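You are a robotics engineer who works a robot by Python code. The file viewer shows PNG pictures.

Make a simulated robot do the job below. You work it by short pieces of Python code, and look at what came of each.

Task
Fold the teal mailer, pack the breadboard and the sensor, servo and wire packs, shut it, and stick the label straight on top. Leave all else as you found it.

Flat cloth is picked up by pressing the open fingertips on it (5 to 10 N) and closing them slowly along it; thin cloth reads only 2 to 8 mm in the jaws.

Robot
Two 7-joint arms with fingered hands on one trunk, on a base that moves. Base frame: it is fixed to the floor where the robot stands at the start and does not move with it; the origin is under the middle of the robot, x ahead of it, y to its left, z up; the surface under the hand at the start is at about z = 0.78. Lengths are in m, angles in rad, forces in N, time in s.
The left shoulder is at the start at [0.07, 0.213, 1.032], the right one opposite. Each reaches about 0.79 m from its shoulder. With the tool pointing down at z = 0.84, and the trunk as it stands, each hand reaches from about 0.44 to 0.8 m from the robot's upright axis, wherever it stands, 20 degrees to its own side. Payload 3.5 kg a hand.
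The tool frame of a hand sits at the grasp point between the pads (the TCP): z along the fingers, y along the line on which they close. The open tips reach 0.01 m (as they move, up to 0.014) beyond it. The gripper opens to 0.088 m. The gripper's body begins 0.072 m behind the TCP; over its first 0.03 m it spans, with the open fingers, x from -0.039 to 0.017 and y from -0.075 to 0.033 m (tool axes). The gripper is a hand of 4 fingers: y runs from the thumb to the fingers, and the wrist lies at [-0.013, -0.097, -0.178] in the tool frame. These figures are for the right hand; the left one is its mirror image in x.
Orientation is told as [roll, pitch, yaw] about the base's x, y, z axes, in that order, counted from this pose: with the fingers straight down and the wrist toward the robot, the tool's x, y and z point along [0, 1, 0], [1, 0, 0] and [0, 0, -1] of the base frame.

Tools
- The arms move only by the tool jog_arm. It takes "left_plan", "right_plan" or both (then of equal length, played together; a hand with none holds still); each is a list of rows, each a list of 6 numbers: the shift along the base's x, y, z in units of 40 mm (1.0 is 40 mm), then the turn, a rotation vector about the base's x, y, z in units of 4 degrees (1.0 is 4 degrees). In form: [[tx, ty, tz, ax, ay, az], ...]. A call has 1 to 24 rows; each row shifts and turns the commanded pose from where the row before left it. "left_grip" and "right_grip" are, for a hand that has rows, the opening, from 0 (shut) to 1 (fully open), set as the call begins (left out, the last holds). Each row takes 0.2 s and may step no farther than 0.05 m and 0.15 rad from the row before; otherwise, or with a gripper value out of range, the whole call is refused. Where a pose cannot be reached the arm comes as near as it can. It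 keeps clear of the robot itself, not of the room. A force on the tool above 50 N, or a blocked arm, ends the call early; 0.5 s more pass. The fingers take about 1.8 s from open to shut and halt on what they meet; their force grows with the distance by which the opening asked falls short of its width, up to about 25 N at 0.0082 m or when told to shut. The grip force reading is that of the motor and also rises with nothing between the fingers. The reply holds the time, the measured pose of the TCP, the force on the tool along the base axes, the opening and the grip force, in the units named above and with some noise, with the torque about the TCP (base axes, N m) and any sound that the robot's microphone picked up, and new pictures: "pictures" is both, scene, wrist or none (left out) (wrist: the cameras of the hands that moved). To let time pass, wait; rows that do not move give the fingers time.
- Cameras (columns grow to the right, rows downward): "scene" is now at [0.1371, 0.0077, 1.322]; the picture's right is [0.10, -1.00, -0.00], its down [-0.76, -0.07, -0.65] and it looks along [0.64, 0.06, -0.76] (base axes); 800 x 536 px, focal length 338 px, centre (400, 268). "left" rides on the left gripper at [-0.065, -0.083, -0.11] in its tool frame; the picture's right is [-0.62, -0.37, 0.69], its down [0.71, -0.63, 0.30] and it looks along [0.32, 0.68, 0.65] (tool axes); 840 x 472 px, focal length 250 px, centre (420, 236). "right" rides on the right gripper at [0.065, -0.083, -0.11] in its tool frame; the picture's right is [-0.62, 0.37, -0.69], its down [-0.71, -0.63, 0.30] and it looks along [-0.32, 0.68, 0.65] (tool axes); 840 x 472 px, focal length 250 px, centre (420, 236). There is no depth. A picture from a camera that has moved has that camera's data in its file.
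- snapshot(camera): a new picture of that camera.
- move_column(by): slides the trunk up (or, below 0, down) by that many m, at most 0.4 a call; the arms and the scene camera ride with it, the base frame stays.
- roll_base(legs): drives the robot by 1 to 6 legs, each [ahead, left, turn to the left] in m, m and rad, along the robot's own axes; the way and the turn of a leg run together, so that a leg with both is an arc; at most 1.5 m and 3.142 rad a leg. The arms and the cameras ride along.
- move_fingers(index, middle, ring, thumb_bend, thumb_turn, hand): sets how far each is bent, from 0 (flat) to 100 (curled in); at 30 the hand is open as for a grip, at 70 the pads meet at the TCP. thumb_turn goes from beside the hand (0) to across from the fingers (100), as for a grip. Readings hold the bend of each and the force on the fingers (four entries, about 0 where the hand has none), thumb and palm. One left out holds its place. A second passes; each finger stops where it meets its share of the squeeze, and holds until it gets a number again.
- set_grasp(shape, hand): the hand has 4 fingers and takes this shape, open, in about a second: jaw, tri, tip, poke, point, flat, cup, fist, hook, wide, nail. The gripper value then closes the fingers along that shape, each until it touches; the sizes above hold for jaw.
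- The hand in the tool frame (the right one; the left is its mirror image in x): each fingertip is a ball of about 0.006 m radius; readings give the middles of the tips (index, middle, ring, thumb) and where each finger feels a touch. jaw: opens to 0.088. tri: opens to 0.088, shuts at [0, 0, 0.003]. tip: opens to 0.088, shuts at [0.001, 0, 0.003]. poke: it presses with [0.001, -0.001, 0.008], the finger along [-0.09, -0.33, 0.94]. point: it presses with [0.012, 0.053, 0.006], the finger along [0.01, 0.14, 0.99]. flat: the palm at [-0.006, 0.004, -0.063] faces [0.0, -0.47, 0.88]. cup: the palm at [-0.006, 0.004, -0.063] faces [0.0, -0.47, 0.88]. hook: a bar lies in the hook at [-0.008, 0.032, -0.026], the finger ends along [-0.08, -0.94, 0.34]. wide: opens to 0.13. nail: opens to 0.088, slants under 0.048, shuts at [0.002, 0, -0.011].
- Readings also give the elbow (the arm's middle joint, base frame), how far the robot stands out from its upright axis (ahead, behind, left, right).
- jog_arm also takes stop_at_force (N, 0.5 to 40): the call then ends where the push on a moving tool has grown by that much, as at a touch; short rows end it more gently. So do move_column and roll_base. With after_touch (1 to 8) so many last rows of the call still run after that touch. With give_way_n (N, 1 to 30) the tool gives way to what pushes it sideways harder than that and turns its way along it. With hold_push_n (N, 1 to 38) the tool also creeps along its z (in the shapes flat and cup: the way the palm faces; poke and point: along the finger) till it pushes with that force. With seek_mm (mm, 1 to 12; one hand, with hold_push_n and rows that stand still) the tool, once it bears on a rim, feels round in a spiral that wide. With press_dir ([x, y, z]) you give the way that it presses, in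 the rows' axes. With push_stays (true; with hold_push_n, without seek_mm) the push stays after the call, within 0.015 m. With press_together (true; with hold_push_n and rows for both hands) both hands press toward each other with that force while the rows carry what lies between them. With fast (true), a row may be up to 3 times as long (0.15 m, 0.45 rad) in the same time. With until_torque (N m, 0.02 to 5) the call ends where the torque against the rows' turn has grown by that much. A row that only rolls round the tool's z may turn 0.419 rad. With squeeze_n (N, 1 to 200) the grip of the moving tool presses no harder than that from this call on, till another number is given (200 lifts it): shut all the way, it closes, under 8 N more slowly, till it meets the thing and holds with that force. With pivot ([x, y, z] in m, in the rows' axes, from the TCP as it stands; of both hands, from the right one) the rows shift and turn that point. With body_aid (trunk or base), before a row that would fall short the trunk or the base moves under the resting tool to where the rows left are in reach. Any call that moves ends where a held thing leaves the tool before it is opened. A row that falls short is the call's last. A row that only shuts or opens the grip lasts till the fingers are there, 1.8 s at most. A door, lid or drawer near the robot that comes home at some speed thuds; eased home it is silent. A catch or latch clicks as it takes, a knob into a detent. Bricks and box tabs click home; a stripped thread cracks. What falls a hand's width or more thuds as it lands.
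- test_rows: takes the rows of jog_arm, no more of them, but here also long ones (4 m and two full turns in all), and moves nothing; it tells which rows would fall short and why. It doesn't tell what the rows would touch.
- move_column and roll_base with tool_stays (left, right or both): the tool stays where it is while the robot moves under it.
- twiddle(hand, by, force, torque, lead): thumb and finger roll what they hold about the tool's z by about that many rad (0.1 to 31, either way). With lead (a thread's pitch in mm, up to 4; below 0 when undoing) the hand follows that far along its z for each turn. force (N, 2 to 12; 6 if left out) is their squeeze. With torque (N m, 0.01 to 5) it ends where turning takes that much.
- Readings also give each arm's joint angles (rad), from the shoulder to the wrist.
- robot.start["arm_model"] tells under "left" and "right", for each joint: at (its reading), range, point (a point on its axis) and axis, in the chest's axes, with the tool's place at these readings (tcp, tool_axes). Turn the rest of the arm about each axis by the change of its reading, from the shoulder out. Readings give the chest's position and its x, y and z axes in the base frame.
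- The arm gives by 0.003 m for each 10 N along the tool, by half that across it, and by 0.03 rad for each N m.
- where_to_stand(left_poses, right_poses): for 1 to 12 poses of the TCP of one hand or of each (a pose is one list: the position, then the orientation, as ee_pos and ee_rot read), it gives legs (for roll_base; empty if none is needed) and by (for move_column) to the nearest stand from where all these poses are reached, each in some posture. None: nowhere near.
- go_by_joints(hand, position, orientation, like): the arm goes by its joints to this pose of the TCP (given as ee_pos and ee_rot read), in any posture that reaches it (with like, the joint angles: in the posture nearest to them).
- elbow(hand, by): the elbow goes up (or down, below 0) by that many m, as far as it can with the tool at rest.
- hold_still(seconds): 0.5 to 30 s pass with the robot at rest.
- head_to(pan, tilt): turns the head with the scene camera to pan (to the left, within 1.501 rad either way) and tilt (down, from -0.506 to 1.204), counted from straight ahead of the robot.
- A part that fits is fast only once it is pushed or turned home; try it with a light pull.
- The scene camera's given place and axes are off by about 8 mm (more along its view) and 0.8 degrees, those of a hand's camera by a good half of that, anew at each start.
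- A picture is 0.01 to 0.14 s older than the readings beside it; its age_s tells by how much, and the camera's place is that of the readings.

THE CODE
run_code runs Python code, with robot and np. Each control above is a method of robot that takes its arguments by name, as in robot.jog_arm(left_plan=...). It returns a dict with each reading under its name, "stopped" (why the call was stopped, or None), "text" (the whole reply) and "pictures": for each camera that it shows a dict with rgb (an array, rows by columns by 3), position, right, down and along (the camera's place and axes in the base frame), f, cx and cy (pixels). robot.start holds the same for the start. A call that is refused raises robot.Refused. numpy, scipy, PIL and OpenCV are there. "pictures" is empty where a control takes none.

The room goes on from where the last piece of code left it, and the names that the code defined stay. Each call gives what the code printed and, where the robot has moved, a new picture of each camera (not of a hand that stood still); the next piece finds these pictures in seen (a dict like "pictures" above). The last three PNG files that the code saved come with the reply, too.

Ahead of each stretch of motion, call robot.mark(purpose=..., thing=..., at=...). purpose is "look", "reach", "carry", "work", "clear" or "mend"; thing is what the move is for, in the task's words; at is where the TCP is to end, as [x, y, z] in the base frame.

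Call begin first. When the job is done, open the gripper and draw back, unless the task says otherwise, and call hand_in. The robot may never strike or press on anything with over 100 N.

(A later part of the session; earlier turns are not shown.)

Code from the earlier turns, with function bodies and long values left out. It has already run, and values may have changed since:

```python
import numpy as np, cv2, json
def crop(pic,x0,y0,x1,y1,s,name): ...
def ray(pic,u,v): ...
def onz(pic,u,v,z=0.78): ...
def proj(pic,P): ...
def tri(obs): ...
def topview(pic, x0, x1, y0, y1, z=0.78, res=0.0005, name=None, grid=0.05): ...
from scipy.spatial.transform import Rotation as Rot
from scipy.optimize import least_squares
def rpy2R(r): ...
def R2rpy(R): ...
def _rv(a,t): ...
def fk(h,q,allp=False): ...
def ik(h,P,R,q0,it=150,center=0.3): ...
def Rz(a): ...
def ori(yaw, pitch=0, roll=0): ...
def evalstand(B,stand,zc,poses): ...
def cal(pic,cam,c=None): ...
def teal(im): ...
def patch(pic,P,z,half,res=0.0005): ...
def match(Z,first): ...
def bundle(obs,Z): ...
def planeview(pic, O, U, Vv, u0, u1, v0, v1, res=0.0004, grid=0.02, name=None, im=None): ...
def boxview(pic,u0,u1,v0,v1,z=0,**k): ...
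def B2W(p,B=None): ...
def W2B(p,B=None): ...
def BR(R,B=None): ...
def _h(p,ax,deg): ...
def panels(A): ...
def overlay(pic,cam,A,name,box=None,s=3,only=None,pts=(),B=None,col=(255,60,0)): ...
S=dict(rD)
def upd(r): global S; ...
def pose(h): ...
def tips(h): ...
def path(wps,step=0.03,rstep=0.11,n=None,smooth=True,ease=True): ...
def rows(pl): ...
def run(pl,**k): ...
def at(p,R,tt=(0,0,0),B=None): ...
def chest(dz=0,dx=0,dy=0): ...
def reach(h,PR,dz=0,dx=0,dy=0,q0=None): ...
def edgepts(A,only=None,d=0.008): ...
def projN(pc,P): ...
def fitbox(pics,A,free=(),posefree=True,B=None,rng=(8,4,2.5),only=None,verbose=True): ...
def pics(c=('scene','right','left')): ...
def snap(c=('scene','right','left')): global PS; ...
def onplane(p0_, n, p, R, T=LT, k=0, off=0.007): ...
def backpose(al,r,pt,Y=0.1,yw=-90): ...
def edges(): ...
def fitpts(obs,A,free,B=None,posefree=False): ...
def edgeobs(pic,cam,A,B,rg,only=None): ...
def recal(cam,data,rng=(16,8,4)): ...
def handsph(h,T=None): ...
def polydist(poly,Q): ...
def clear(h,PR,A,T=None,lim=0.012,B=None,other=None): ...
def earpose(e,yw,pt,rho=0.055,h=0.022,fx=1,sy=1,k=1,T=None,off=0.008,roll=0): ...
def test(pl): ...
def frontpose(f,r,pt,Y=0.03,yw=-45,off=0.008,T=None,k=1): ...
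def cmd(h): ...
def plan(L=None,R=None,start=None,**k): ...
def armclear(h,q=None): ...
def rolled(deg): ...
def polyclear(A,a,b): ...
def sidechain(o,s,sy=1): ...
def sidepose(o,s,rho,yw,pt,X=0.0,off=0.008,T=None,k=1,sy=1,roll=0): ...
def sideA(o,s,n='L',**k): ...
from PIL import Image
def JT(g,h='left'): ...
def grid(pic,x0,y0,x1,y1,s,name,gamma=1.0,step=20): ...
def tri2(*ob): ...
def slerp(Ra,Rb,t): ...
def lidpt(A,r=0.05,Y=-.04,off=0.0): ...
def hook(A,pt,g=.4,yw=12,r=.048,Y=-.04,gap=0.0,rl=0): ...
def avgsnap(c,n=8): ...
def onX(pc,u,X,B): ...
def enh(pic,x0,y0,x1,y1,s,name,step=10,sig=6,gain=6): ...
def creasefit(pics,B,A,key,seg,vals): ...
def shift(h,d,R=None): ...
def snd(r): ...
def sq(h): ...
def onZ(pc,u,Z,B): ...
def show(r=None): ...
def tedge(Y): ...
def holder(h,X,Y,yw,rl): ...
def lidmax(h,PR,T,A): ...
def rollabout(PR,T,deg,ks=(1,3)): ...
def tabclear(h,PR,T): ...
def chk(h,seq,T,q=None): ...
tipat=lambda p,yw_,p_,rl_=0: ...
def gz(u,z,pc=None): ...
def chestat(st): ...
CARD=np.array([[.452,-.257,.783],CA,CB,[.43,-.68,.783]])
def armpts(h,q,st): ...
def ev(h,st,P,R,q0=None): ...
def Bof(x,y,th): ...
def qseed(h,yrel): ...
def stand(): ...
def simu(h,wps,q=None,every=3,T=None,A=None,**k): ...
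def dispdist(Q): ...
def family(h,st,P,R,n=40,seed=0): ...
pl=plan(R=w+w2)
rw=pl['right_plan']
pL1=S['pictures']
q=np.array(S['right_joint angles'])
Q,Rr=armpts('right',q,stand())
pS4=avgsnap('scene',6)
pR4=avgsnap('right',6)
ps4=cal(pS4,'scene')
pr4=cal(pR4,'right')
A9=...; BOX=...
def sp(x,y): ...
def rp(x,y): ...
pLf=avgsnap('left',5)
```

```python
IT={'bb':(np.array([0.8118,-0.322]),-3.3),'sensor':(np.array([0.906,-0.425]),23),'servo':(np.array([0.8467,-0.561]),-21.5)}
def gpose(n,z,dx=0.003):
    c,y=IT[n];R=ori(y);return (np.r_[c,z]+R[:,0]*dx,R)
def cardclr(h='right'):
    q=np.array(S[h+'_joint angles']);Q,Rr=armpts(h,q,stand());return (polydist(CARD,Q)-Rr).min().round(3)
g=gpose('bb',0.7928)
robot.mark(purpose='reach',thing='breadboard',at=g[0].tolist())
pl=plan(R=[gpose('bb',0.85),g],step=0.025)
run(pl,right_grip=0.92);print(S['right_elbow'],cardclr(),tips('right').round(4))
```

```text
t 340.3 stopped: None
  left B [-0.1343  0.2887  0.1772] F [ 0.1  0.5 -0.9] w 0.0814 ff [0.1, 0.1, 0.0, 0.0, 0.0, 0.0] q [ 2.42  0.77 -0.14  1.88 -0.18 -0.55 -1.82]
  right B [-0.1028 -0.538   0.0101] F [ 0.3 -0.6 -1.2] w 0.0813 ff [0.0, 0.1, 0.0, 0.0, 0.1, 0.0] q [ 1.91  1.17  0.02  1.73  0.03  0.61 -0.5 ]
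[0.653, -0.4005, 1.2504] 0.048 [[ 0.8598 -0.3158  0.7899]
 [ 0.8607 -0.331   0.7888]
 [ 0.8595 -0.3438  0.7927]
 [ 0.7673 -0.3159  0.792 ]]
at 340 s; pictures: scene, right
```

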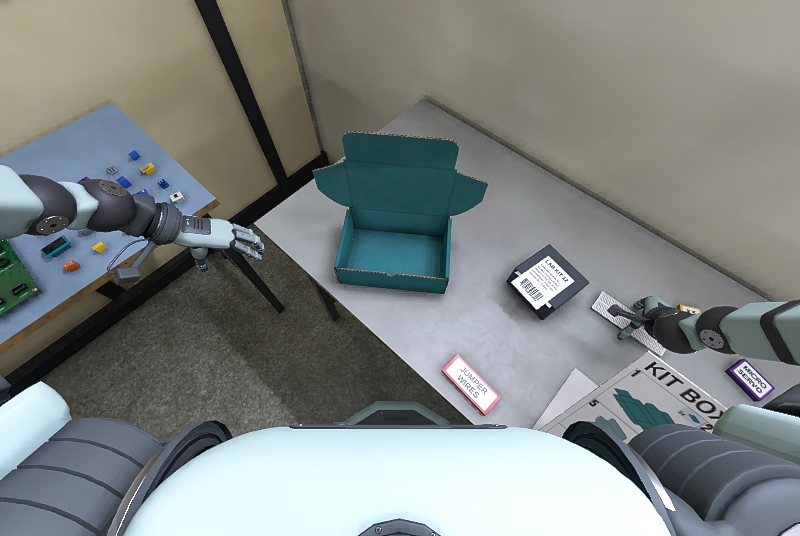

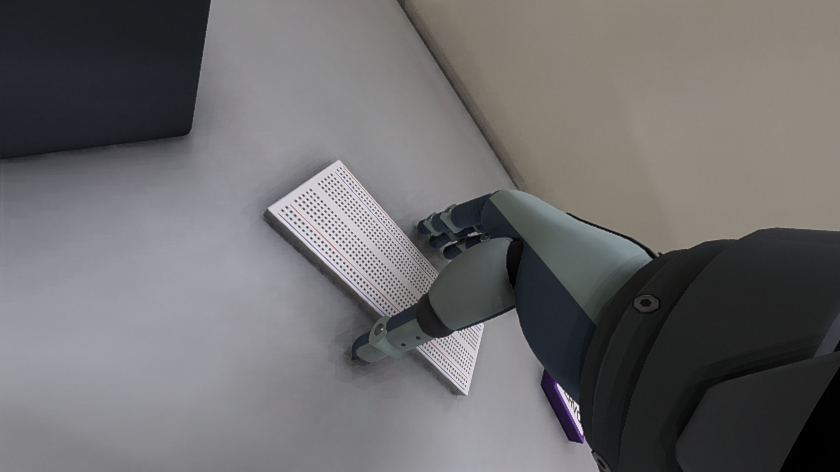

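```python
P0,R0r=pose('right')
run(plan(R=[(P0+[-.0015,0,-.0015],R0r)],n=1)|{'right_plan':plan(R=[(P0+[-.0015,0,-.0015],R0r)],n=1)['right_plan']+[[0]*6]*4},right_grip=0,squeeze_n=12)
print(tips('right').round(4),S['right_finger_force'],S.get('right_touch'))
```

```text
t 343.8 stopped: None left_mean force: [0.04, -0.13, -0.15] right_mean force: [-0.22, -0.1, 0.24]
  left B [-0.1345  0.2887  0.1772] F [ 0.3 -0.2  0.5] w 0.0814 ff [0.0, 0.0, 0.0, 0.0, 0.1, 0.0] q [ 2.42  0.77 -0.14  1.88 -0.18 -0.55 -1.82]
  right B [-0.1049 -0.5379  0.0089] F [-0.1 -0.   0.4] w 0.0645 ff [0.0, 0.2, 0.0, 0.1, 0.0, 0.0] q [ 1.9   1.16  0.02  1.74  0.03  0.61 -0.5 ]
[[ 0.8435 -0.3163  0.7879]
 [ 0.8412 -0.3308  0.7882]
 [ 0.8416 -0.345   0.7913]
 [ 0.7637 -0.3173  0.7894]] 0.1 None
at 344 s; pictures: scene, right
```

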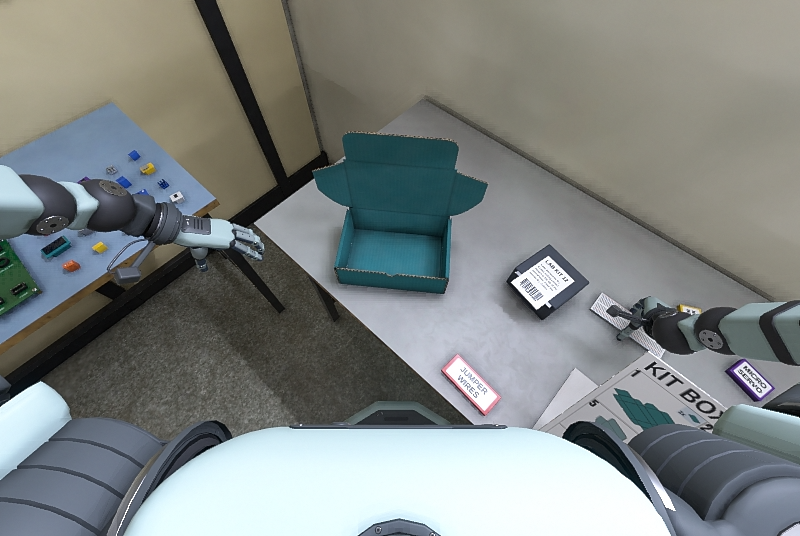

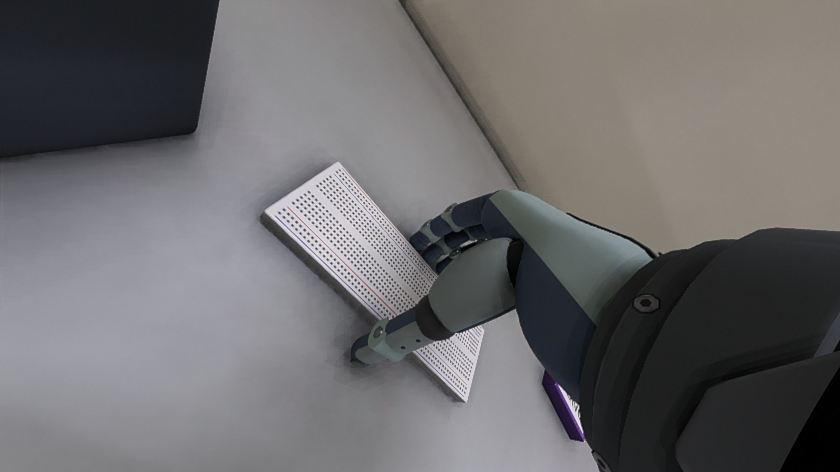

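```python
print(S['right_bend'],S['right_fingertips'],S['right_moment'])
r=upd(robot.hold_still(seconds=0.5));show();print(S['right_bend'],S['right_fingertips'],S['right_finger_force'],S.get('right_touch'),S['right_moment']);print(tips('right').round(4))
```

```text
[47.0, 48.0, 48.0, 34.0, 98.0] [[0.0054, 0.0311, 0.0037], [-0.0092, 0.0296, 0.0034], [-0.0233, 0.0307, 0.0003], [0.0, -0.0486, 0.0024]] [0.01, 0.02, -0.03]
t 346.4 stopped: None left_mean force: [0.1, -0.13, -0.18] right_mean force: [0.24, -0.45, 4.02]
  left B [-0.1348  0.289   0.1772] F [-0.6  0.2  0.2] w 0.0814 ff [0.1, 0.1, 0.1, 0.0, 0.0, 0.0] q [ 2.41  0.77 -0.14  1.88 -0.18 -0.55 -1.82]
  right B [-0.104  -0.537   0.0103] F [ 0.5 -1.   3. ] w 0.0478 ff [1.9, 2.3, 2.0, 0.0, 5.8, 0.1] q [ 1.91  1.16  0.02  1.74  0.04  0.61 -0.49]
[63.0, 63.0, 65.0, 34.0, 98.0] [[0.0049, 0.014, 0.0038], [-0.0085, 0.014, 0.0028], [-0.0231, 0.0108, 0.0015], [-0.0002, -0.0485, 0.0015]] 4.8 [[0.0051, 0.0095, 0.0035], [-0.0089, 0.0101, 0.0034], [-0.0225, 0.0087, 0.004], [-0.0001, -0.0451, 0.004]] [-0.02, 0.08, -0.01]
[[ 0.8266 -0.3147  0.7893]
 [ 0.8259 -0.3281  0.7902]
 [ 0.8219 -0.3425  0.7915]
 [ 0.764  -0.3163  0.7918]]
at 347 s; pictures: scene, right
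```

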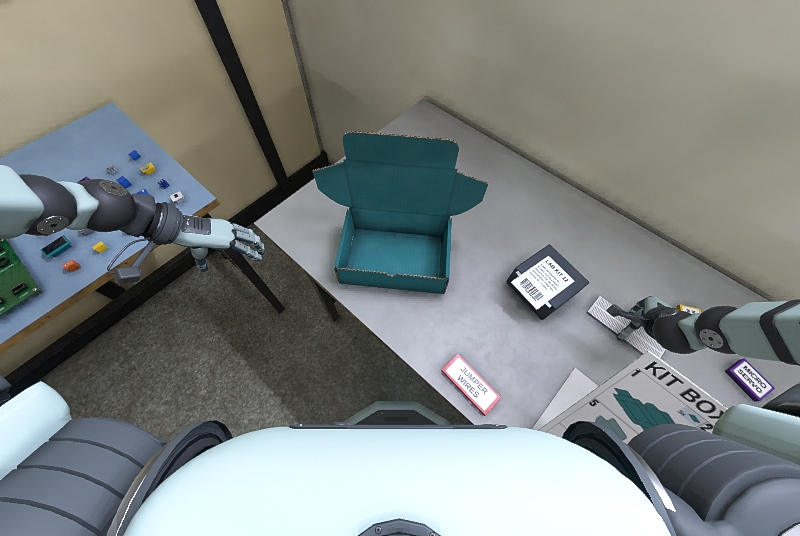

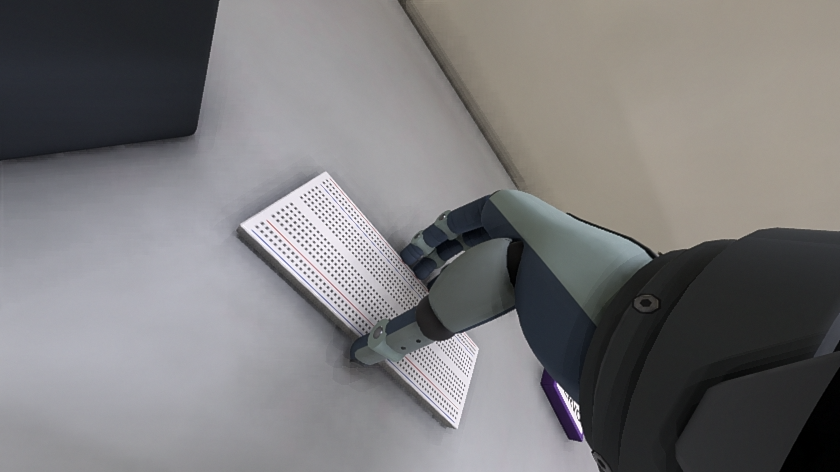

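```python
pS5=avgsnap('scene',5);pR5=avgsnap('right',5);ps5=cal(pS5,'scene');pr5=cal(pR5,'right')
grid(pS5,575,280,685,370,10,'a.png',step=10)
grid(pR5,225,160,495,440,4,'b.png',step=10,gamma=.8)
grid(pR5,335,305,415,385,12,'c.png',step=10,gamma=.6)
```

```text
at 351 s; pictures: a.png, b.png, c.png
```

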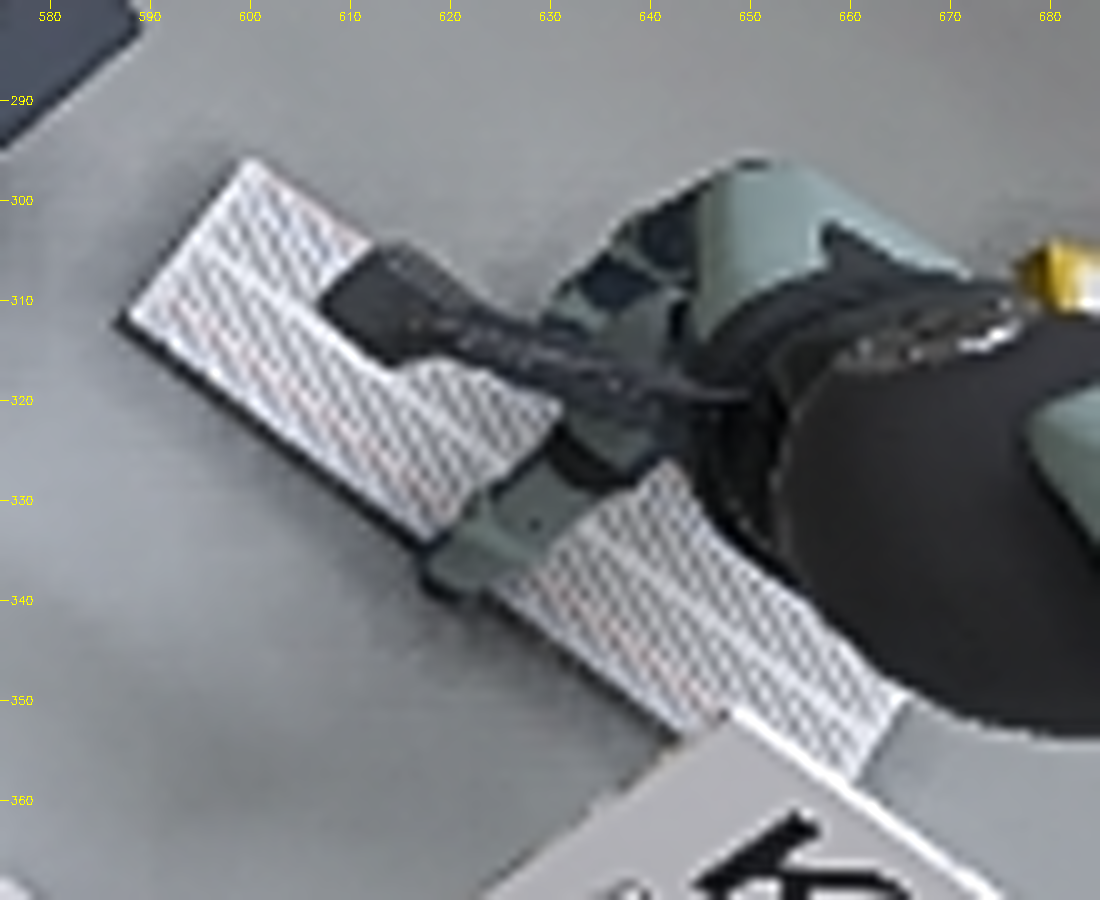

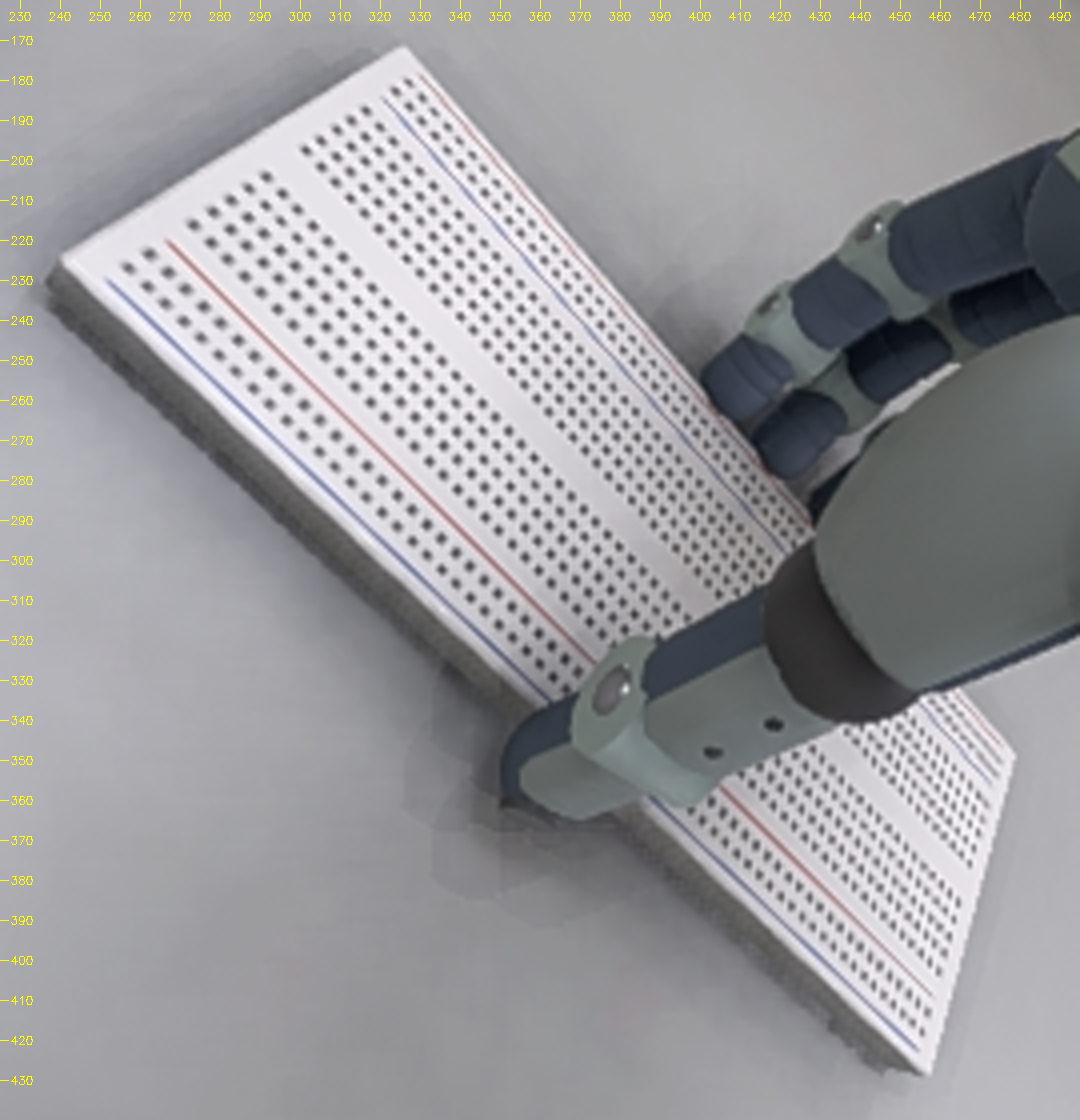

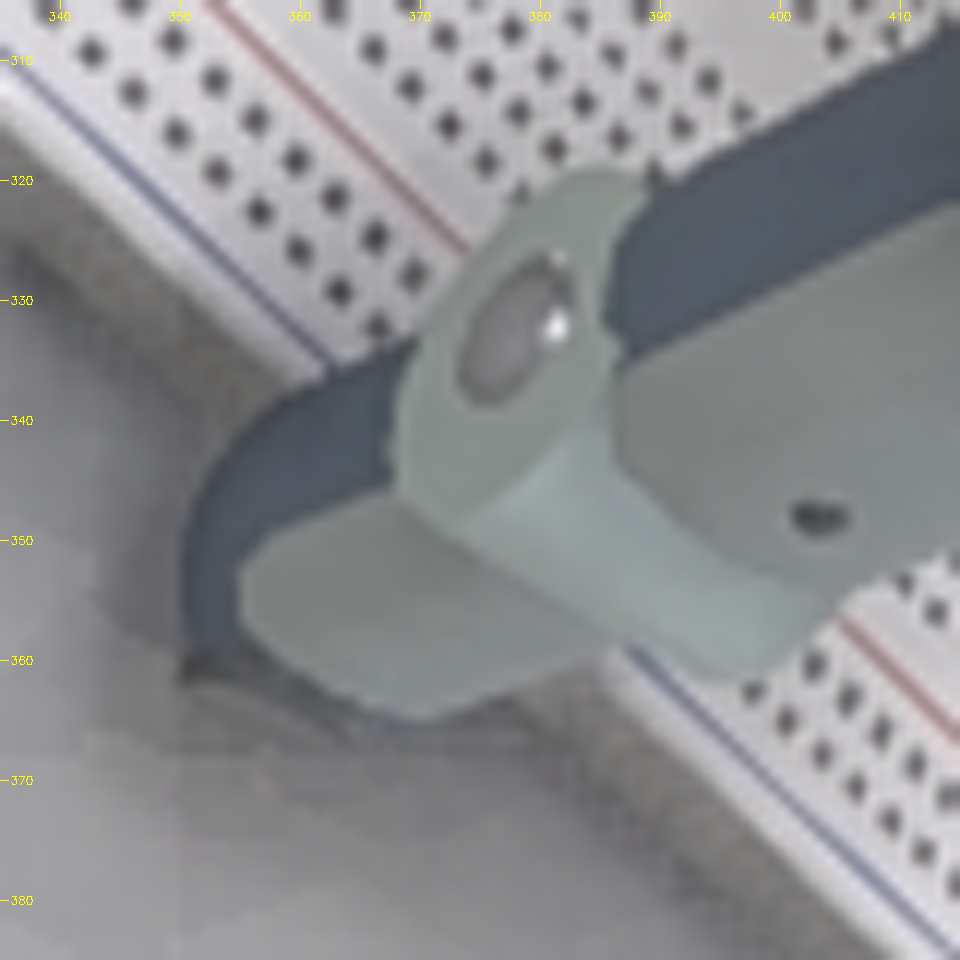

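```python
rp=lambda x,y:(225+x/4,160+y/4); sp=lambda x,y:(575+x/10,280+y/10)
ob=[(pr5,0,rp(405,45)),(pr5,1,rp(1017,755)),(pr5,2,rp(929,1076)),(pr5,3,rp(62,258)),(pr5,7,rp(45,291)),(ps5,0,sp(250,157)),(ps5,3,sp(128,316))]
def cub(x,L,Wd):
    c=np.array([[1,1],[1,-1],[-1,-1],[-1,1]])*[Wd/2,L/2];c=c@Rz(x[3])[:2,:2].T+x[:2]
    return np.vstack([np.c_[c,[x[2]]*4],np.c_[c,[x[2]-x[4]]*4]])
so=least_squares(lambda x:np.concatenate([proj(pc,cub(x,x[5],x[6])[i])-u for pc,i,u in ob]),[.795,-.32,.79,-.06,.009,.165,.055]);print(so.x.round(4),np.degrees(so.x[3]),so.fun.round(1))
so=least_squares(lambda x:np.concatenate([proj(pc,cub(x,.165,.055)[i])-u for pc,i,u in ob[:5]]),[.795,-.32,.79,-.06,.009]);print(so.x.round(4),np.degrees(so.x[3]),so.fun.round(1))
P,R=pose('right');print([ (P+R@np.array(t)).round(4) for t in S['right_touch']],P)
```

```text
[ 0.7925 -0.3207  0.7896 -0.1012  0.0105  0.1648  0.0544] -5.796874405591188 [ 0.2  0.1 -0.5 -0.1  0.4  0.1  0.4  0.2 -0.6 -0.4 -0.2  0.4 -0.1  0.2]
[ 0.7927 -0.3208  0.7893 -0.1015  0.0101] -5.816511489822998 [ 0.7  0.  -0.5 -0.6  0.1  0.3  0.2  0.5 -0.6 -0.4]
[array([ 0.8222, -0.3142,  0.7896]), array([ 0.822 , -0.3282,  0.7896]), array([ 0.8198, -0.3417,  0.789 ]), array([ 0.7673, -0.3164,  0.7893])] [ 0.8124 -0.3188  0.7931]
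at 351 s; pictures: none, as the robot has not moved
```

```python
robot.mark(purpose='mend',thing='breadboard',at=[0.812,-0.319,0.789])
upd(robot.move_fingers(index=58,middle=58,ring=57,thumb_bend=32,hand='right'));show();print(tips('right').round(4))
P0,R0r=pose('right')
run(plan(R=[(np.r_[P0[:2]+[-.001,0],0.7865],ori(-4.5,-.7,4))],n=4,ease=False),stop_at_force=4)
print(tips('right').round(4),S['right_bend'],S['right_fingertips'],S.get('right_touch'),pose('right')[0])
```

```text
t 351.9 stopped: None left_mean force: [0.31, -0.07, -0.06] right_mean force: [-0.09, -0.08, 1.06]
  left B [-0.1344  0.2886  0.1773] F [-0.3  0.7 -0.5] w 0.0814 ff [0.1, 0.0, 0.0, 0.0, 0.0, 0.1] q [ 2.42  0.77 -0.14  1.88 -0.18 -0.55 -1.82]
  right B [-0.1045 -0.5366  0.0082] F [ 0.6 -0.4  0.5] w 0.0535 ff [0.1, 0.0, 0.0, 0.1, 0.0, 0.0] q [ 1.9   1.16  0.02  1.74  0.03  0.61 -0.49]
[[ 0.8313 -0.3152  0.7881]
 [ 0.832  -0.3291  0.788 ]
 [ 0.8308 -0.3437  0.7908]
 [ 0.7636 -0.3168  0.789 ]]
t 353.5 stopped: stopped in row 4 (right hand): the force on the tool changed by as much as was asked; the commanded pose now lies on the row's line, as far along as the tool got
  left B [-0.1346  0.2889  0.1772] F [-0.4 -1.3 -0.3] w 0.0814 ff [0.0, 0.0, 0.1, 0.1, 0.0, 0.0] q [ 2.41  0.77 -0.14  1.88 -0.18 -0.55 -1.82]
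  right B [-0.1042 -0.5372  0.0075] F [0.  0.6 1.9] w 0.0534 ff [0.0, 1.5, 0.0, 0.0, 0.2, 0.0] q [ 1.89  1.18  0.02  1.72 -0.01  0.6  -0.49]
[[ 0.832  -0.3158  0.7876]
 [ 0.8323 -0.3298  0.7869]
 [ 0.8323 -0.343   0.7894]
 [ 0.7643 -0.3158  0.7883]] [57.0, 57.0, 56.0, 36.0, 99.0] [[0.0047, 0.0193, 0.0029], [-0.0092, 0.0207, 0.0029], [-0.0222, 0.0218, -0.0002], [-0.0007, -0.0482, 0.0021]] [None, [-0.0124, 0.0189, 0.0108], None, None] [ 0.8124 -0.3191  0.7903]
at 354 s; pictures: scene, right
```

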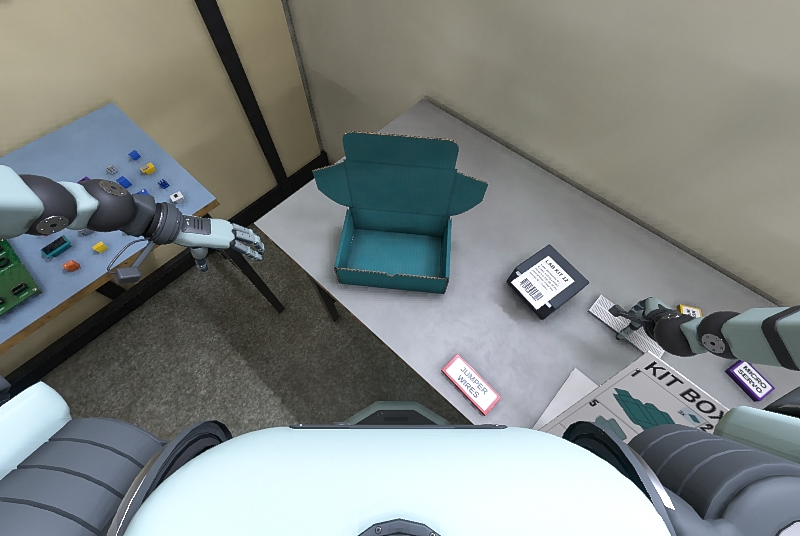

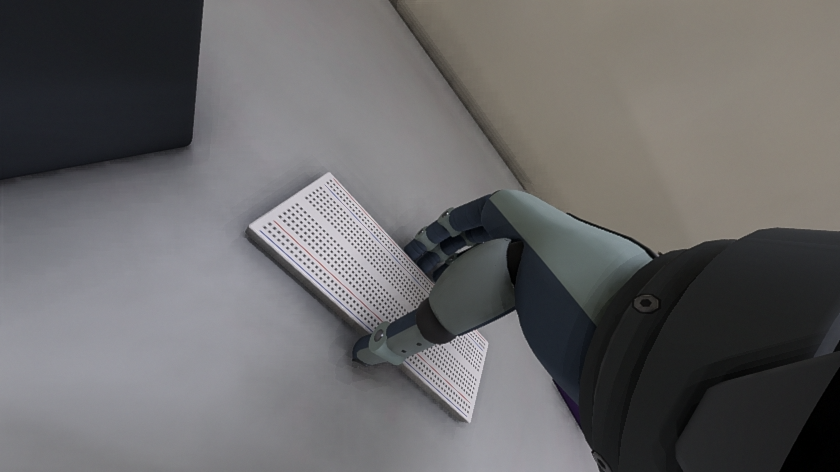

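```python
run({'right_plan':[[0]*6]},right_grip=0,squeeze_n=14)
def grip(h='right'):
    T=np.array(S[h+'_fingertips']);print('gf',S[h+'_finger_force'],S[h+'_bend'],'tips z',tips(h)[:,2].round(4),'offs',[None if t is None else (np.array(t)-T[i]).round(4).tolist() for i,t in enumerate(S.get(h+'_touch') or [])])
grip()
```

```text
t 356.2 stopped: None left_mean force: [-0.1, -0.34, 0.31] right_mean force: [0.58, -0.08, 3.36]
  left B [-0.1346  0.2888  0.1772] F [0.1 0.4 0.6] w 0.0814 ff [0.0, 0.0, 0.0, 0.0, 0.1, 0.0] q [ 2.41  0.77 -0.14  1.88 -0.18 -0.55 -1.82]
  right B [-0.102 -0.536  0.008] F [ 1.5 -1.3  2.6] w 0.0497 ff [0.8, 2.7, 1.1, 0.0, 2.2, 0.1] q [ 1.9   1.19  0.02  1.73 -0.01  0.59 -0.49]
gf 12.1 [58.0, 58.0, 60.0, 35.0, 98.0] tips z [0.7864 0.786  0.7892 0.7892] offs [[0.0001, -0.004, -0.0008], [-0.0036, -0.0016, 0.0048], [0.0012, -0.0045, 0.0008], [0.0012, 0.0064, 0.0003]]
at 356 s; pictures: scene, right
```

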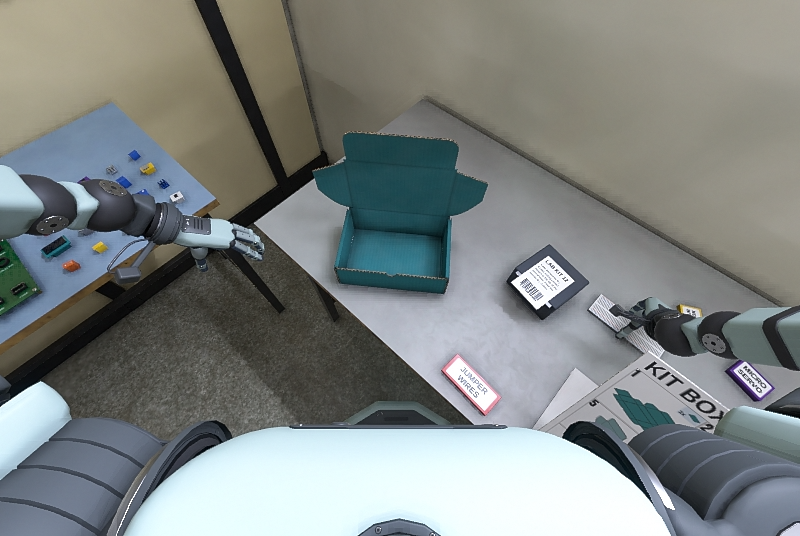

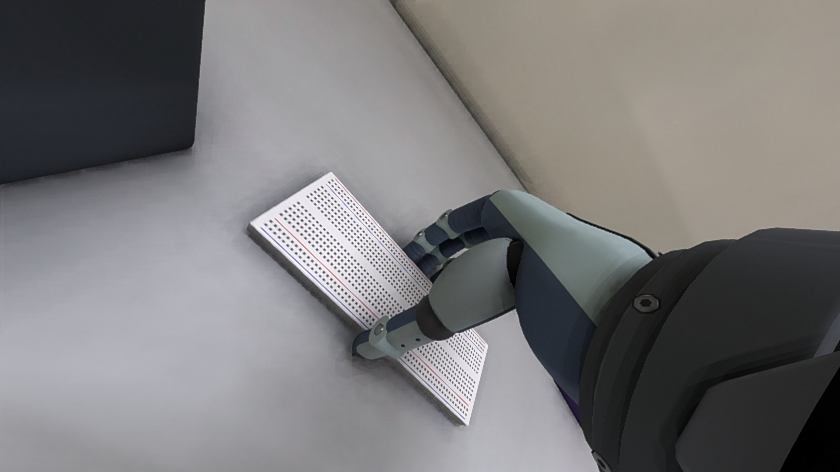

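```python
robot.mark(purpose='carry',thing='breadboard',at=B2W([0.03,0,0.012]).tolist())
P0,R0r=pose('right');Rg=R0r.copy();Pg=P0.copy()
run({'right_plan':[[0,0,z/.04,0,0,0] for z in [0,0.002,.004,.008,.008,.008]]});grip()
```

```text
t 358.3 stopped: None
  left B [-0.1345  0.2886  0.1773] F [-0.4 -0.3  0. ] w 0.0814 ff [0.1, 0.0, 0.1, 0.0, 0.0, 0.0] q [ 2.42  0.77 -0.14  1.88 -0.18 -0.55 -1.82]
  right B [-0.1045 -0.5369  0.0353] F [-1.  -0.2 -1.2] w 0.0505 ff [7.0, 4.6, 2.5, 0.1, 14.1, 0.0] q [ 2.16  1.22 -0.15  1.81  0.05  0.58 -0.51]
gf 14.4 [59.0, 59.0, 60.0, 37.0, 99.0] tips z [0.8149 0.8132 0.8166 0.8165] offs [[0.0004, -0.0036, -0.0001], [0.0001, -0.0042, -0.0001], [-0.0002, -0.0036, 0.0009], [0.0002, 0.0032, 0.0006]]
at 358 s; pictures: scene, right
```

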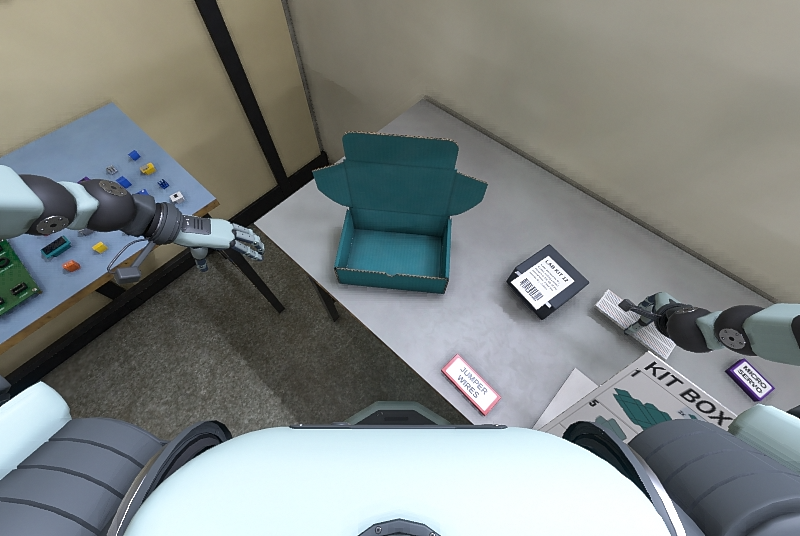

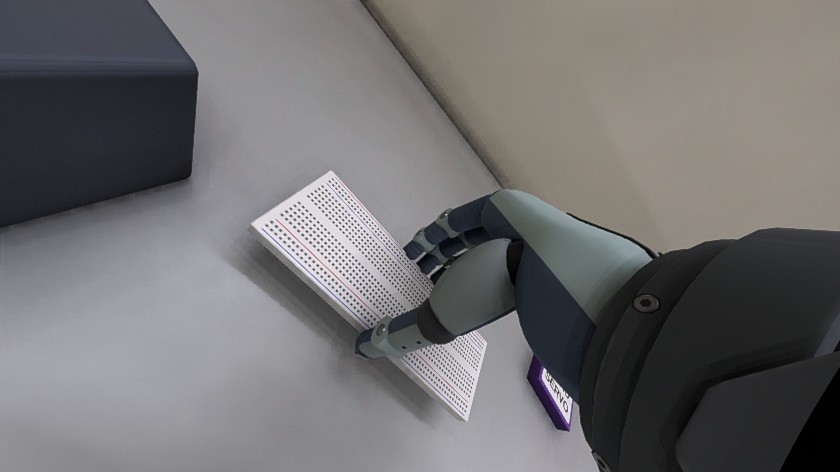

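```python
pR6=avgsnap('right',3);pr6=cal(pR6,'right')
def pnp(pc,uv,L,Wd,x0):
    c=np.array([[1,1,0],[1,-1,0],[-1,-1,0],[-1,1,0]])*[Wd/2,L/2,0]
    f=lambda x:np.concatenate([proj(pc,x[:3]+Rot.from_rotvec(x[3:]).apply(c[i]))-u for i,u in enumerate(uv) if u is not None])
    so=least_squares(f,x0);print('pnp',so.x[:3].round(4),np.degrees(so.x[3:]).round(1),np.abs(so.fun).max().round(1));return so.x[:3],Rot.from_rotvec(so.x[3:]).as_matrix()
Pb,Rb=pnp(pr6,[(332,170),(487,342),(467,421),(251,224)],.165,.055,[.797,-.32,.817,0,0,-.08])
P,R=pose('right');rel=(R.T@(Pb-P),R.T@Rb);print(rel[0])
def hold(pb,yaw=0,rel_=None):
    r=rel_ or rel;Rw=Rz(BOX['th']+np.radians(yaw))@r[1].T;return (B2W(pb)-Rw@r[0],Rw)
Rm=lambda t:slerp(R,hold([0,0,0])[1],t)
w=[(P,R),(P+[-.004,.004,.06],Rm(.03)),(np.array([0.775,-0.21,0.915]),Rm(.3)),hold([-.005,-.12,.128]),hold([.012,0,.112]),hold([.016,0,.06]),hold([.018,0,.02])]
T=S['right_fingertips']
q=simu('right',w,T=T,every=3)
for PR in path(w)[::2]:
    c=PR[0]+PR[1]@rel[0];Rr_=PR[1]@rel[1];pts=np.array([c+Rr_@[x,y,-.0105] for x in (-.0275,.0275) for y in np.linspace(-.0825,.0825,9)])
    Pn=panels(A9)[0];print(round(dispdist(pts).min(),3),min((round(polydist(Pn[k],W2B(pts)).min(),3),k) for k in Pn),end='; ')
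```

```text
pnp [ 0.7981 -0.3217  0.8169] [ 1.  -0.9 -6.5] 0.2
[-0.0038 -0.0137  0.0011]
0 [ 0.812 -0.319  0.818] m0.71 card 0.052 hand-card 0.081 disp 0.091 body 0.27 el [ 0.64 -0.42  1.27] [ 2.13  1.22 -0.13  1.8   0.05  0.57 -0.51] 
3 [ 0.806 -0.312  0.884] m0.50 card 0.066 hand-card 0.068 disp 0.109 body 0.25 el [ 0.64 -0.39  1.34] [ 2.47  0.99 -0.49  1.98  0.01  0.53 -0.39] 
6 [ 0.779 -0.224  0.914] m0.36 card 0.054 hand-card 0.056 disp 0.052 body 0.23 el [ 0.65 -0.34  1.37] [ 2.43  0.81 -0.29  2.15  0.14  0.6  -0.26] 
9 [ 0.753 -0.139  0.915] m0.33 card 0.074 hand-card 0.076 disp 0.048 body 0.21 el [ 0.66 -0.29  1.37] [ 2.27  0.68  0.03  2.18  0.33  0.64 -0.11] 
12 [ 0.728 -0.053  0.914] m0.39 card 0.130 hand-card 0.134 disp 0.047 body 0.20 el [ 0.66 -0.22  1.36] [2.13 0.51 0.3  2.12 0.5  0.61 0.03] 
15 [0.701 0.033 0.913] m0.52 card 0.191 hand-card 0.204 disp 0.078 body 0.18 el [ 0.65 -0.16  1.35] [2.04 0.31 0.48 1.99 0.58 0.52 0.08] 
18 [0.668 0.119 0.911] m0.51 card 0.215 hand-card 0.281 disp 0.153 body 0.17 el [ 0.62 -0.1   1.33] [1.96 0.1  0.61 1.79 0.63 0.4  0.1 ] 
21 [0.628 0.204 0.898] m0.45 card 0.188 hand-card 0.366 disp 0.239 body 0.18 el [ 0.61 -0.07  1.25] [ 1.63  0.05  1.08  1.42  0.99  0.48 -0.12] f1/lid:8 tip1/lid:8 f2/lid:9 tip2/lid:9
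24 [0.631 0.209 0.817] m0.46 card 0.145 hand-card 0.365 disp 0.210 body 0.17 el [ 0.61 -0.08  1.16] [ 1.33  0.06  1.21  1.19  0.85  0.65 -0.45] f1/back:2 tip1/back:2 f2/back:3 tip2/back:4 f0/back:7 tip0/back:7 f1/lid:10
25 [0.632 0.209 0.804] m0.47 card 0.137 hand-card 0.365 disp 0.205 body 0.16 el [ 0.6  -0.08  1.15] [ 1.27  0.07  1.25  1.14  0.81  0.68 -0.53] f1/back:1 tip1/back:1 f2/back:2 tip2/back:2 f0/back:6 tip0/back:6 tip1/base:10
0.043 (np.float64(0.327), 'oR'); 0.042 (np.float64(0.324), 'dR'); 0.038 (np.float64(0.295), 'dR'); 0.047 (np.float64(0.227), 'dR'); 0.047 (np.float64(0.171), 'dR'); 0.047 (np.float64(0.12), 'dR'); 0.046 (np.float64(0.072), 'oR'); 0.046 (np.float64(0.04), 'oR'); 0.046 (np.float64(0.039), 'iR'); 0.081 (np.float64(0.038), 'iR'); 0.145 (np.float64(0.033), 'iR'); 0.164 (np.float64(0.035), 'iL'); 0.164 (np.float64(0.023), 'base');
at 361 s; pictures: none, as the robot has not moved
```

```python
w=[(P+[-.004,.004,.06],Rm(.03)),(np.array([0.775,-0.21,0.912]),Rm(.3)),hold([-.012,-.12,.126]),hold([.003,-.004,.112]),hold([.007,0,.06]),hold([.008,0,.021])]
pl=plan(R=w,step=0.03)
robot.mark(purpose='carry',thing='breadboard',at=hold([.008,0,.0115])[0].tolist())
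if test(pl):
    run(pl);grip()
    if not S['stopped'] and S['right_finger_force']>8:
        run(plan(R=[hold([.008,0,.006])],n=4,ease=False),stop_at_force=2.5);grip()
```

```text
25 rows: ok
t 367.8 stopped: None
  left B [-0.1343  0.2888  0.1769] F [-1.6 -0.9 -0.2] w 0.0814 ff [0.1, 0.0, 0.0, 0.0, 0.1, 0.1] q [ 2.42  0.77 -0.15  1.88 -0.18 -0.55 -1.82]
  right B [0.0219 0.0049 0.0232] F [ 0.2 -0.1 -0.2] w 0.0512 ff [6.7, 3.9, 1.6, 0.0, 12.1, 0.0] q [ 1.6  -0.23  0.57  1.26  0.64  0.34  0.14]
gf 14.1 [59.0, 59.0, 60.0, 36.0, 99.0] tips z [0.8025 0.8011 0.8048 0.8042] offs [[-0.0008, -0.0029, 0.0003], [0.0004, -0.0043, 0.0], [-0.0007, -0.0034, 0.0016], [0.0005, 0.0042, 0.0009]]
t 369.4 stopped: stopped in row 4 (right hand): the force on the tool changed by as much as was asked; the commanded pose now lies on the row's line, as far along as the tool got
  left B [-0.1341  0.2889  0.1766] F [-0.3 -0.1  0. ] w 0.0814 ff [0.0, 0.1, 0.1, 0.1, 0.0, 0.0] q [ 2.42  0.77 -0.14  1.88 -0.18 -0.55 -1.82]
  right B [0.0217 0.0051 0.0111] F [-0.1 -0.1  1. ] w 0.0498 ff [5.9, 5.7, 1.9, 0.1, 12.0, 0.0] q [ 1.57 -0.23  0.55  1.23  0.61  0.34  0.12]
gf 14.0 [59.0, 59.0, 60.0, 37.0, 99.0] tips z [0.7903 0.7888 0.7926 0.7917] offs [[0.0, -0.0032, -0.0007], [-0.0004, -0.0024, 0.0014], [0.0001, -0.0028, 0.0007], [0.0005, 0.0037, -0.0001]]
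at 370 s; pictures: scene, right
```

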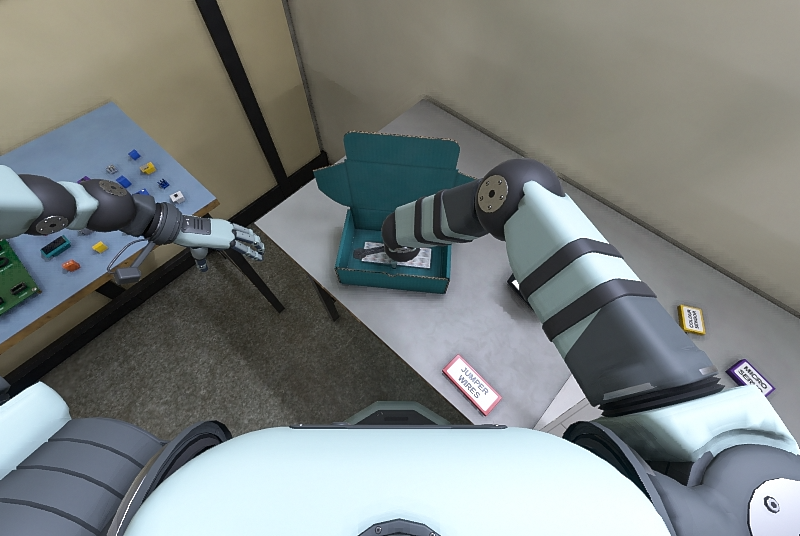

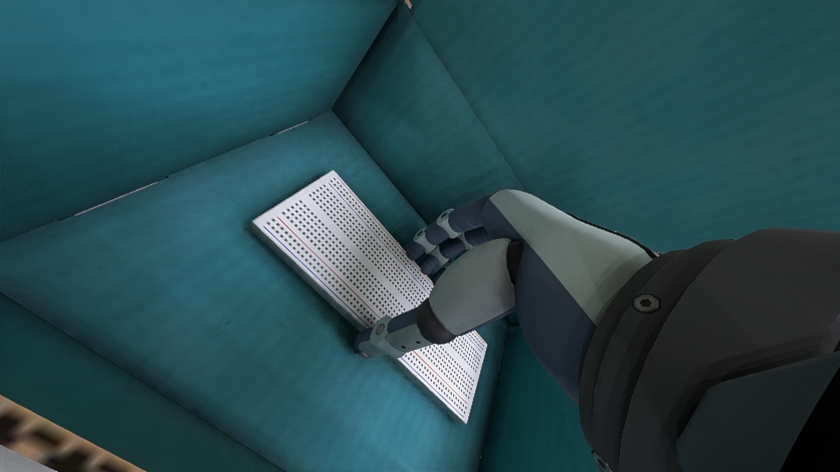

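```python
robot.mark(purpose='clear',thing='breadboard',at=B2W([0.012,0,0.11]).tolist())
upd(robot.move_fingers(index=54,middle=54,ring=55,thumb_bend=31,hand='right'));show()
P,R=pose('right')
def gpose(n,z,dx=0.005,roll=3):
    c,y=IT[n];R=ori(y,0,roll);return (np.r_[c,z]+ori(y)[:,0]*dx,R)
w=[(B2W([.018,.004,.06]),R),(B2W([.008,-.01,.112]),R),(B2W([-.01,-.13,.122]),R),(np.array([0.80,-0.20,0.905]),gpose('sensor',0)[1]),(np.array([0.885,-0.385,0.87]),gpose('sensor',0)[1]),gpose('sensor',0.835)]
pl=plan(R=w,step=0.035);n=len(pl['right_plan'])
q=simu('right',[(P,R)]+w+[gpose('sensor',.7935)],T=S['right_fingertips'],step=.035,every=3)
if test(pl):
    run({'right_plan':pl['right_plan'][:8]})
    robot.mark(purpose='reach',thing='sensor pack',at=gpose('sensor',.7935)[0].tolist())
    run({'right_plan':pl['right_plan'][8:]},right_grip=0.92);print(S['right_elbow'],cardclr())
```

```text
t 371.1 stopped: None left_mean force: [-0.03, -0.13, 0.0] right_mean force: [-0.21, 0.09, 1.49]
  left B [-0.1342  0.289   0.1767] F [ 0.1 -0.3 -0.1] w 0.0814 ff [0.0, 0.0, 0.1, 0.0, 0.0, 0.1] q [ 2.42  0.77 -0.14  1.88 -0.18 -0.55 -1.82]
  right B [0.0232 0.0047 0.013 ] F [1.4 0.3 3.3] w 0.0583 ff [0.0, 2.8, 0.1, 0.0, 0.0, 0.0] q [ 1.57 -0.23  0.55  1.23  0.61  0.34  0.12]
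0 [0.625 0.205 0.796] m0.40 card 0.160 hand-card 0.359 disp 0.202 body 0.17 el [ 0.6  -0.06  1.17] [ 1.38 -0.    1.    1.19  0.76  0.57 -0.3 ] tip1/base:1 tip0/base:3 f1/back:6 f2/back:6 tip2/base:6 tip1/back:6 tip2/back:6
3 [0.62  0.191 0.885] m0.47 card 0.179 hand-card 0.352 disp 0.228 body 0.18 el [ 0.62 -0.08  1.23] [ 1.59  0.09  1.1   1.49  1.    0.56 -0.11] 
6 [0.653 0.109 0.904] m0.55 card 0.179 hand-card 0.269 disp 0.147 body 0.20 el [ 0.66 -0.14  1.28] [ 1.75  0.34  0.95  1.84  0.91  0.59 -0.06] 
9 [0.699 0.011 0.905] m0.48 card 0.138 hand-card 0.176 disp 0.060 body 0.20 el [ 0.68 -0.25  1.28] [ 1.83  0.69  0.82  2.04  0.76  0.67 -0.27] 
12 [ 0.744 -0.083  0.905] m0.42 card 0.081 hand-card 0.102 disp 0.037 body 0.22 el [ 0.67 -0.36  1.27] [ 1.9   1.09  0.72  2.1   0.61  0.66 -0.63] 
15 [ 0.789 -0.176  0.905] m0.49 card 0.065 hand-card 0.075 disp 0.038 body 0.25 el [ 0.61 -0.46  1.24] [ 2.02  1.47  0.66  2.03  0.57  0.53 -0.99] 
18 [ 0.833 -0.273  0.899] m0.70 card 0.065 hand-card 0.104 disp 0.084 body 0.29 el [ 0.56 -0.5   1.21] [ 2.08  1.74  0.72  1.81  0.6   0.3  -1.35] 
21 [ 0.875 -0.366  0.877] m0.82 card 0.066 hand-card 0.153 disp 0.176 body 0.29 el [ 0.56 -0.5   1.2 ] [ 2.07  1.74  0.66  1.45  0.5  -0.01 -1.55] 
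24 [ 0.904 -0.42   0.811] m0.92 card 0.078 hand-card 0.194 disp 0.197 body 0.28 el [ 0.63 -0.43  1.2 ] [ 1.43  1.32  0.39  0.96 -0.35 -0.28 -0.92] 
25 [ 0.904 -0.42   0.794] m0.82 card 0.066 hand-card 0.198 disp 0.191 body 0.27 el [ 0.63 -0.42  1.18] [ 1.24  1.26  0.47  0.86 -0.44 -0.27 -0.83] 
24 rows: ok
t 374.8 stopped: None
  left B [-0.1344  0.2883  0.1771] F [ 1.   0.5 -0.2] w 0.0814 ff [0.1, 0.1, 0.1, 0.0, 0.0, 0.0] q [ 2.43  0.77 -0.15  1.88 -0.18 -0.55 -1.82]
  right B [-0.0152 -0.1633  0.1213] F [-0.2 -0.1  0.1] w 0.0581 ff [0.1, 0.0, 0.1, 0.1, 0.0, 0.0] q [2.04 0.26 0.45 2.01 0.5  0.55 0.04]
t 379.3 stopped: None
  left B [-0.1345  0.2867  0.1771] F [ 0.8 -0.8  0.1] w 0.0814 ff [0.1, 0.1, 0.1, 0.0, 0.0, 0.0] q [ 2.42  0.77 -0.14  1.88 -0.18 -0.55 -1.82]
  right B [-0.0823 -0.6738  0.0504] F [-0.1  0.6  0.1] w 0.0812 ff [0.1, 0.0, 0.0, 0.0, 0.0, 0.0] q [ 1.8   1.34  0.07  1.07 -0.3  -0.27 -0.96]
[0.6287, -0.4416, 1.2286] 0.095
at 379 s; pictures: scene, right
```

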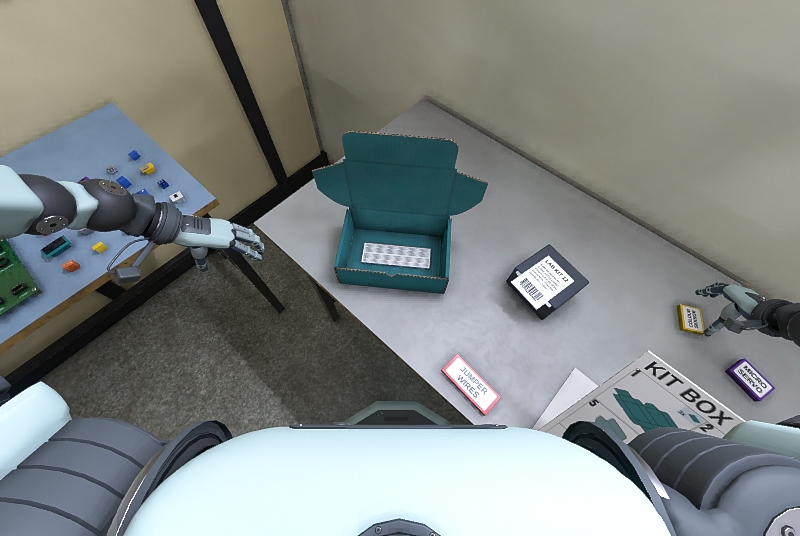

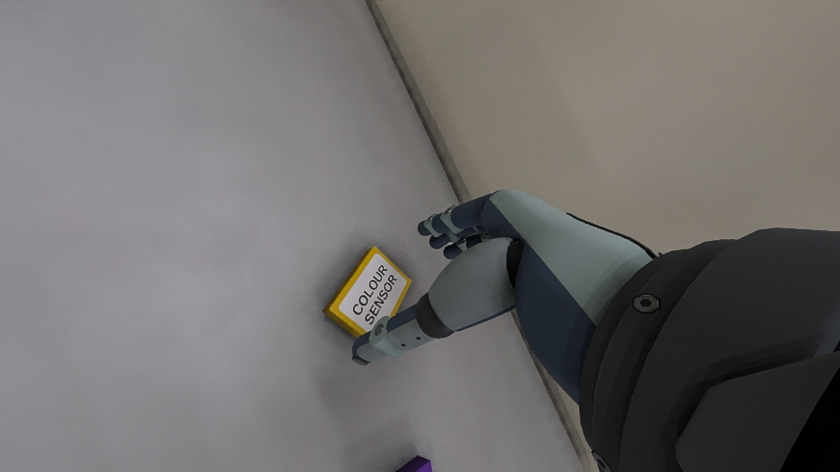

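```python
pr=cal(seen['right'],'right');psn=cal(seen['scene'],'scene')
grid(seen['right'],310,235,425,350,9,'a.png',step=10);grid(seen['scene'],665,292,725,345,16,'b.png',step=10)
```

```text
at 379 s; pictures: a.png, b.png
```

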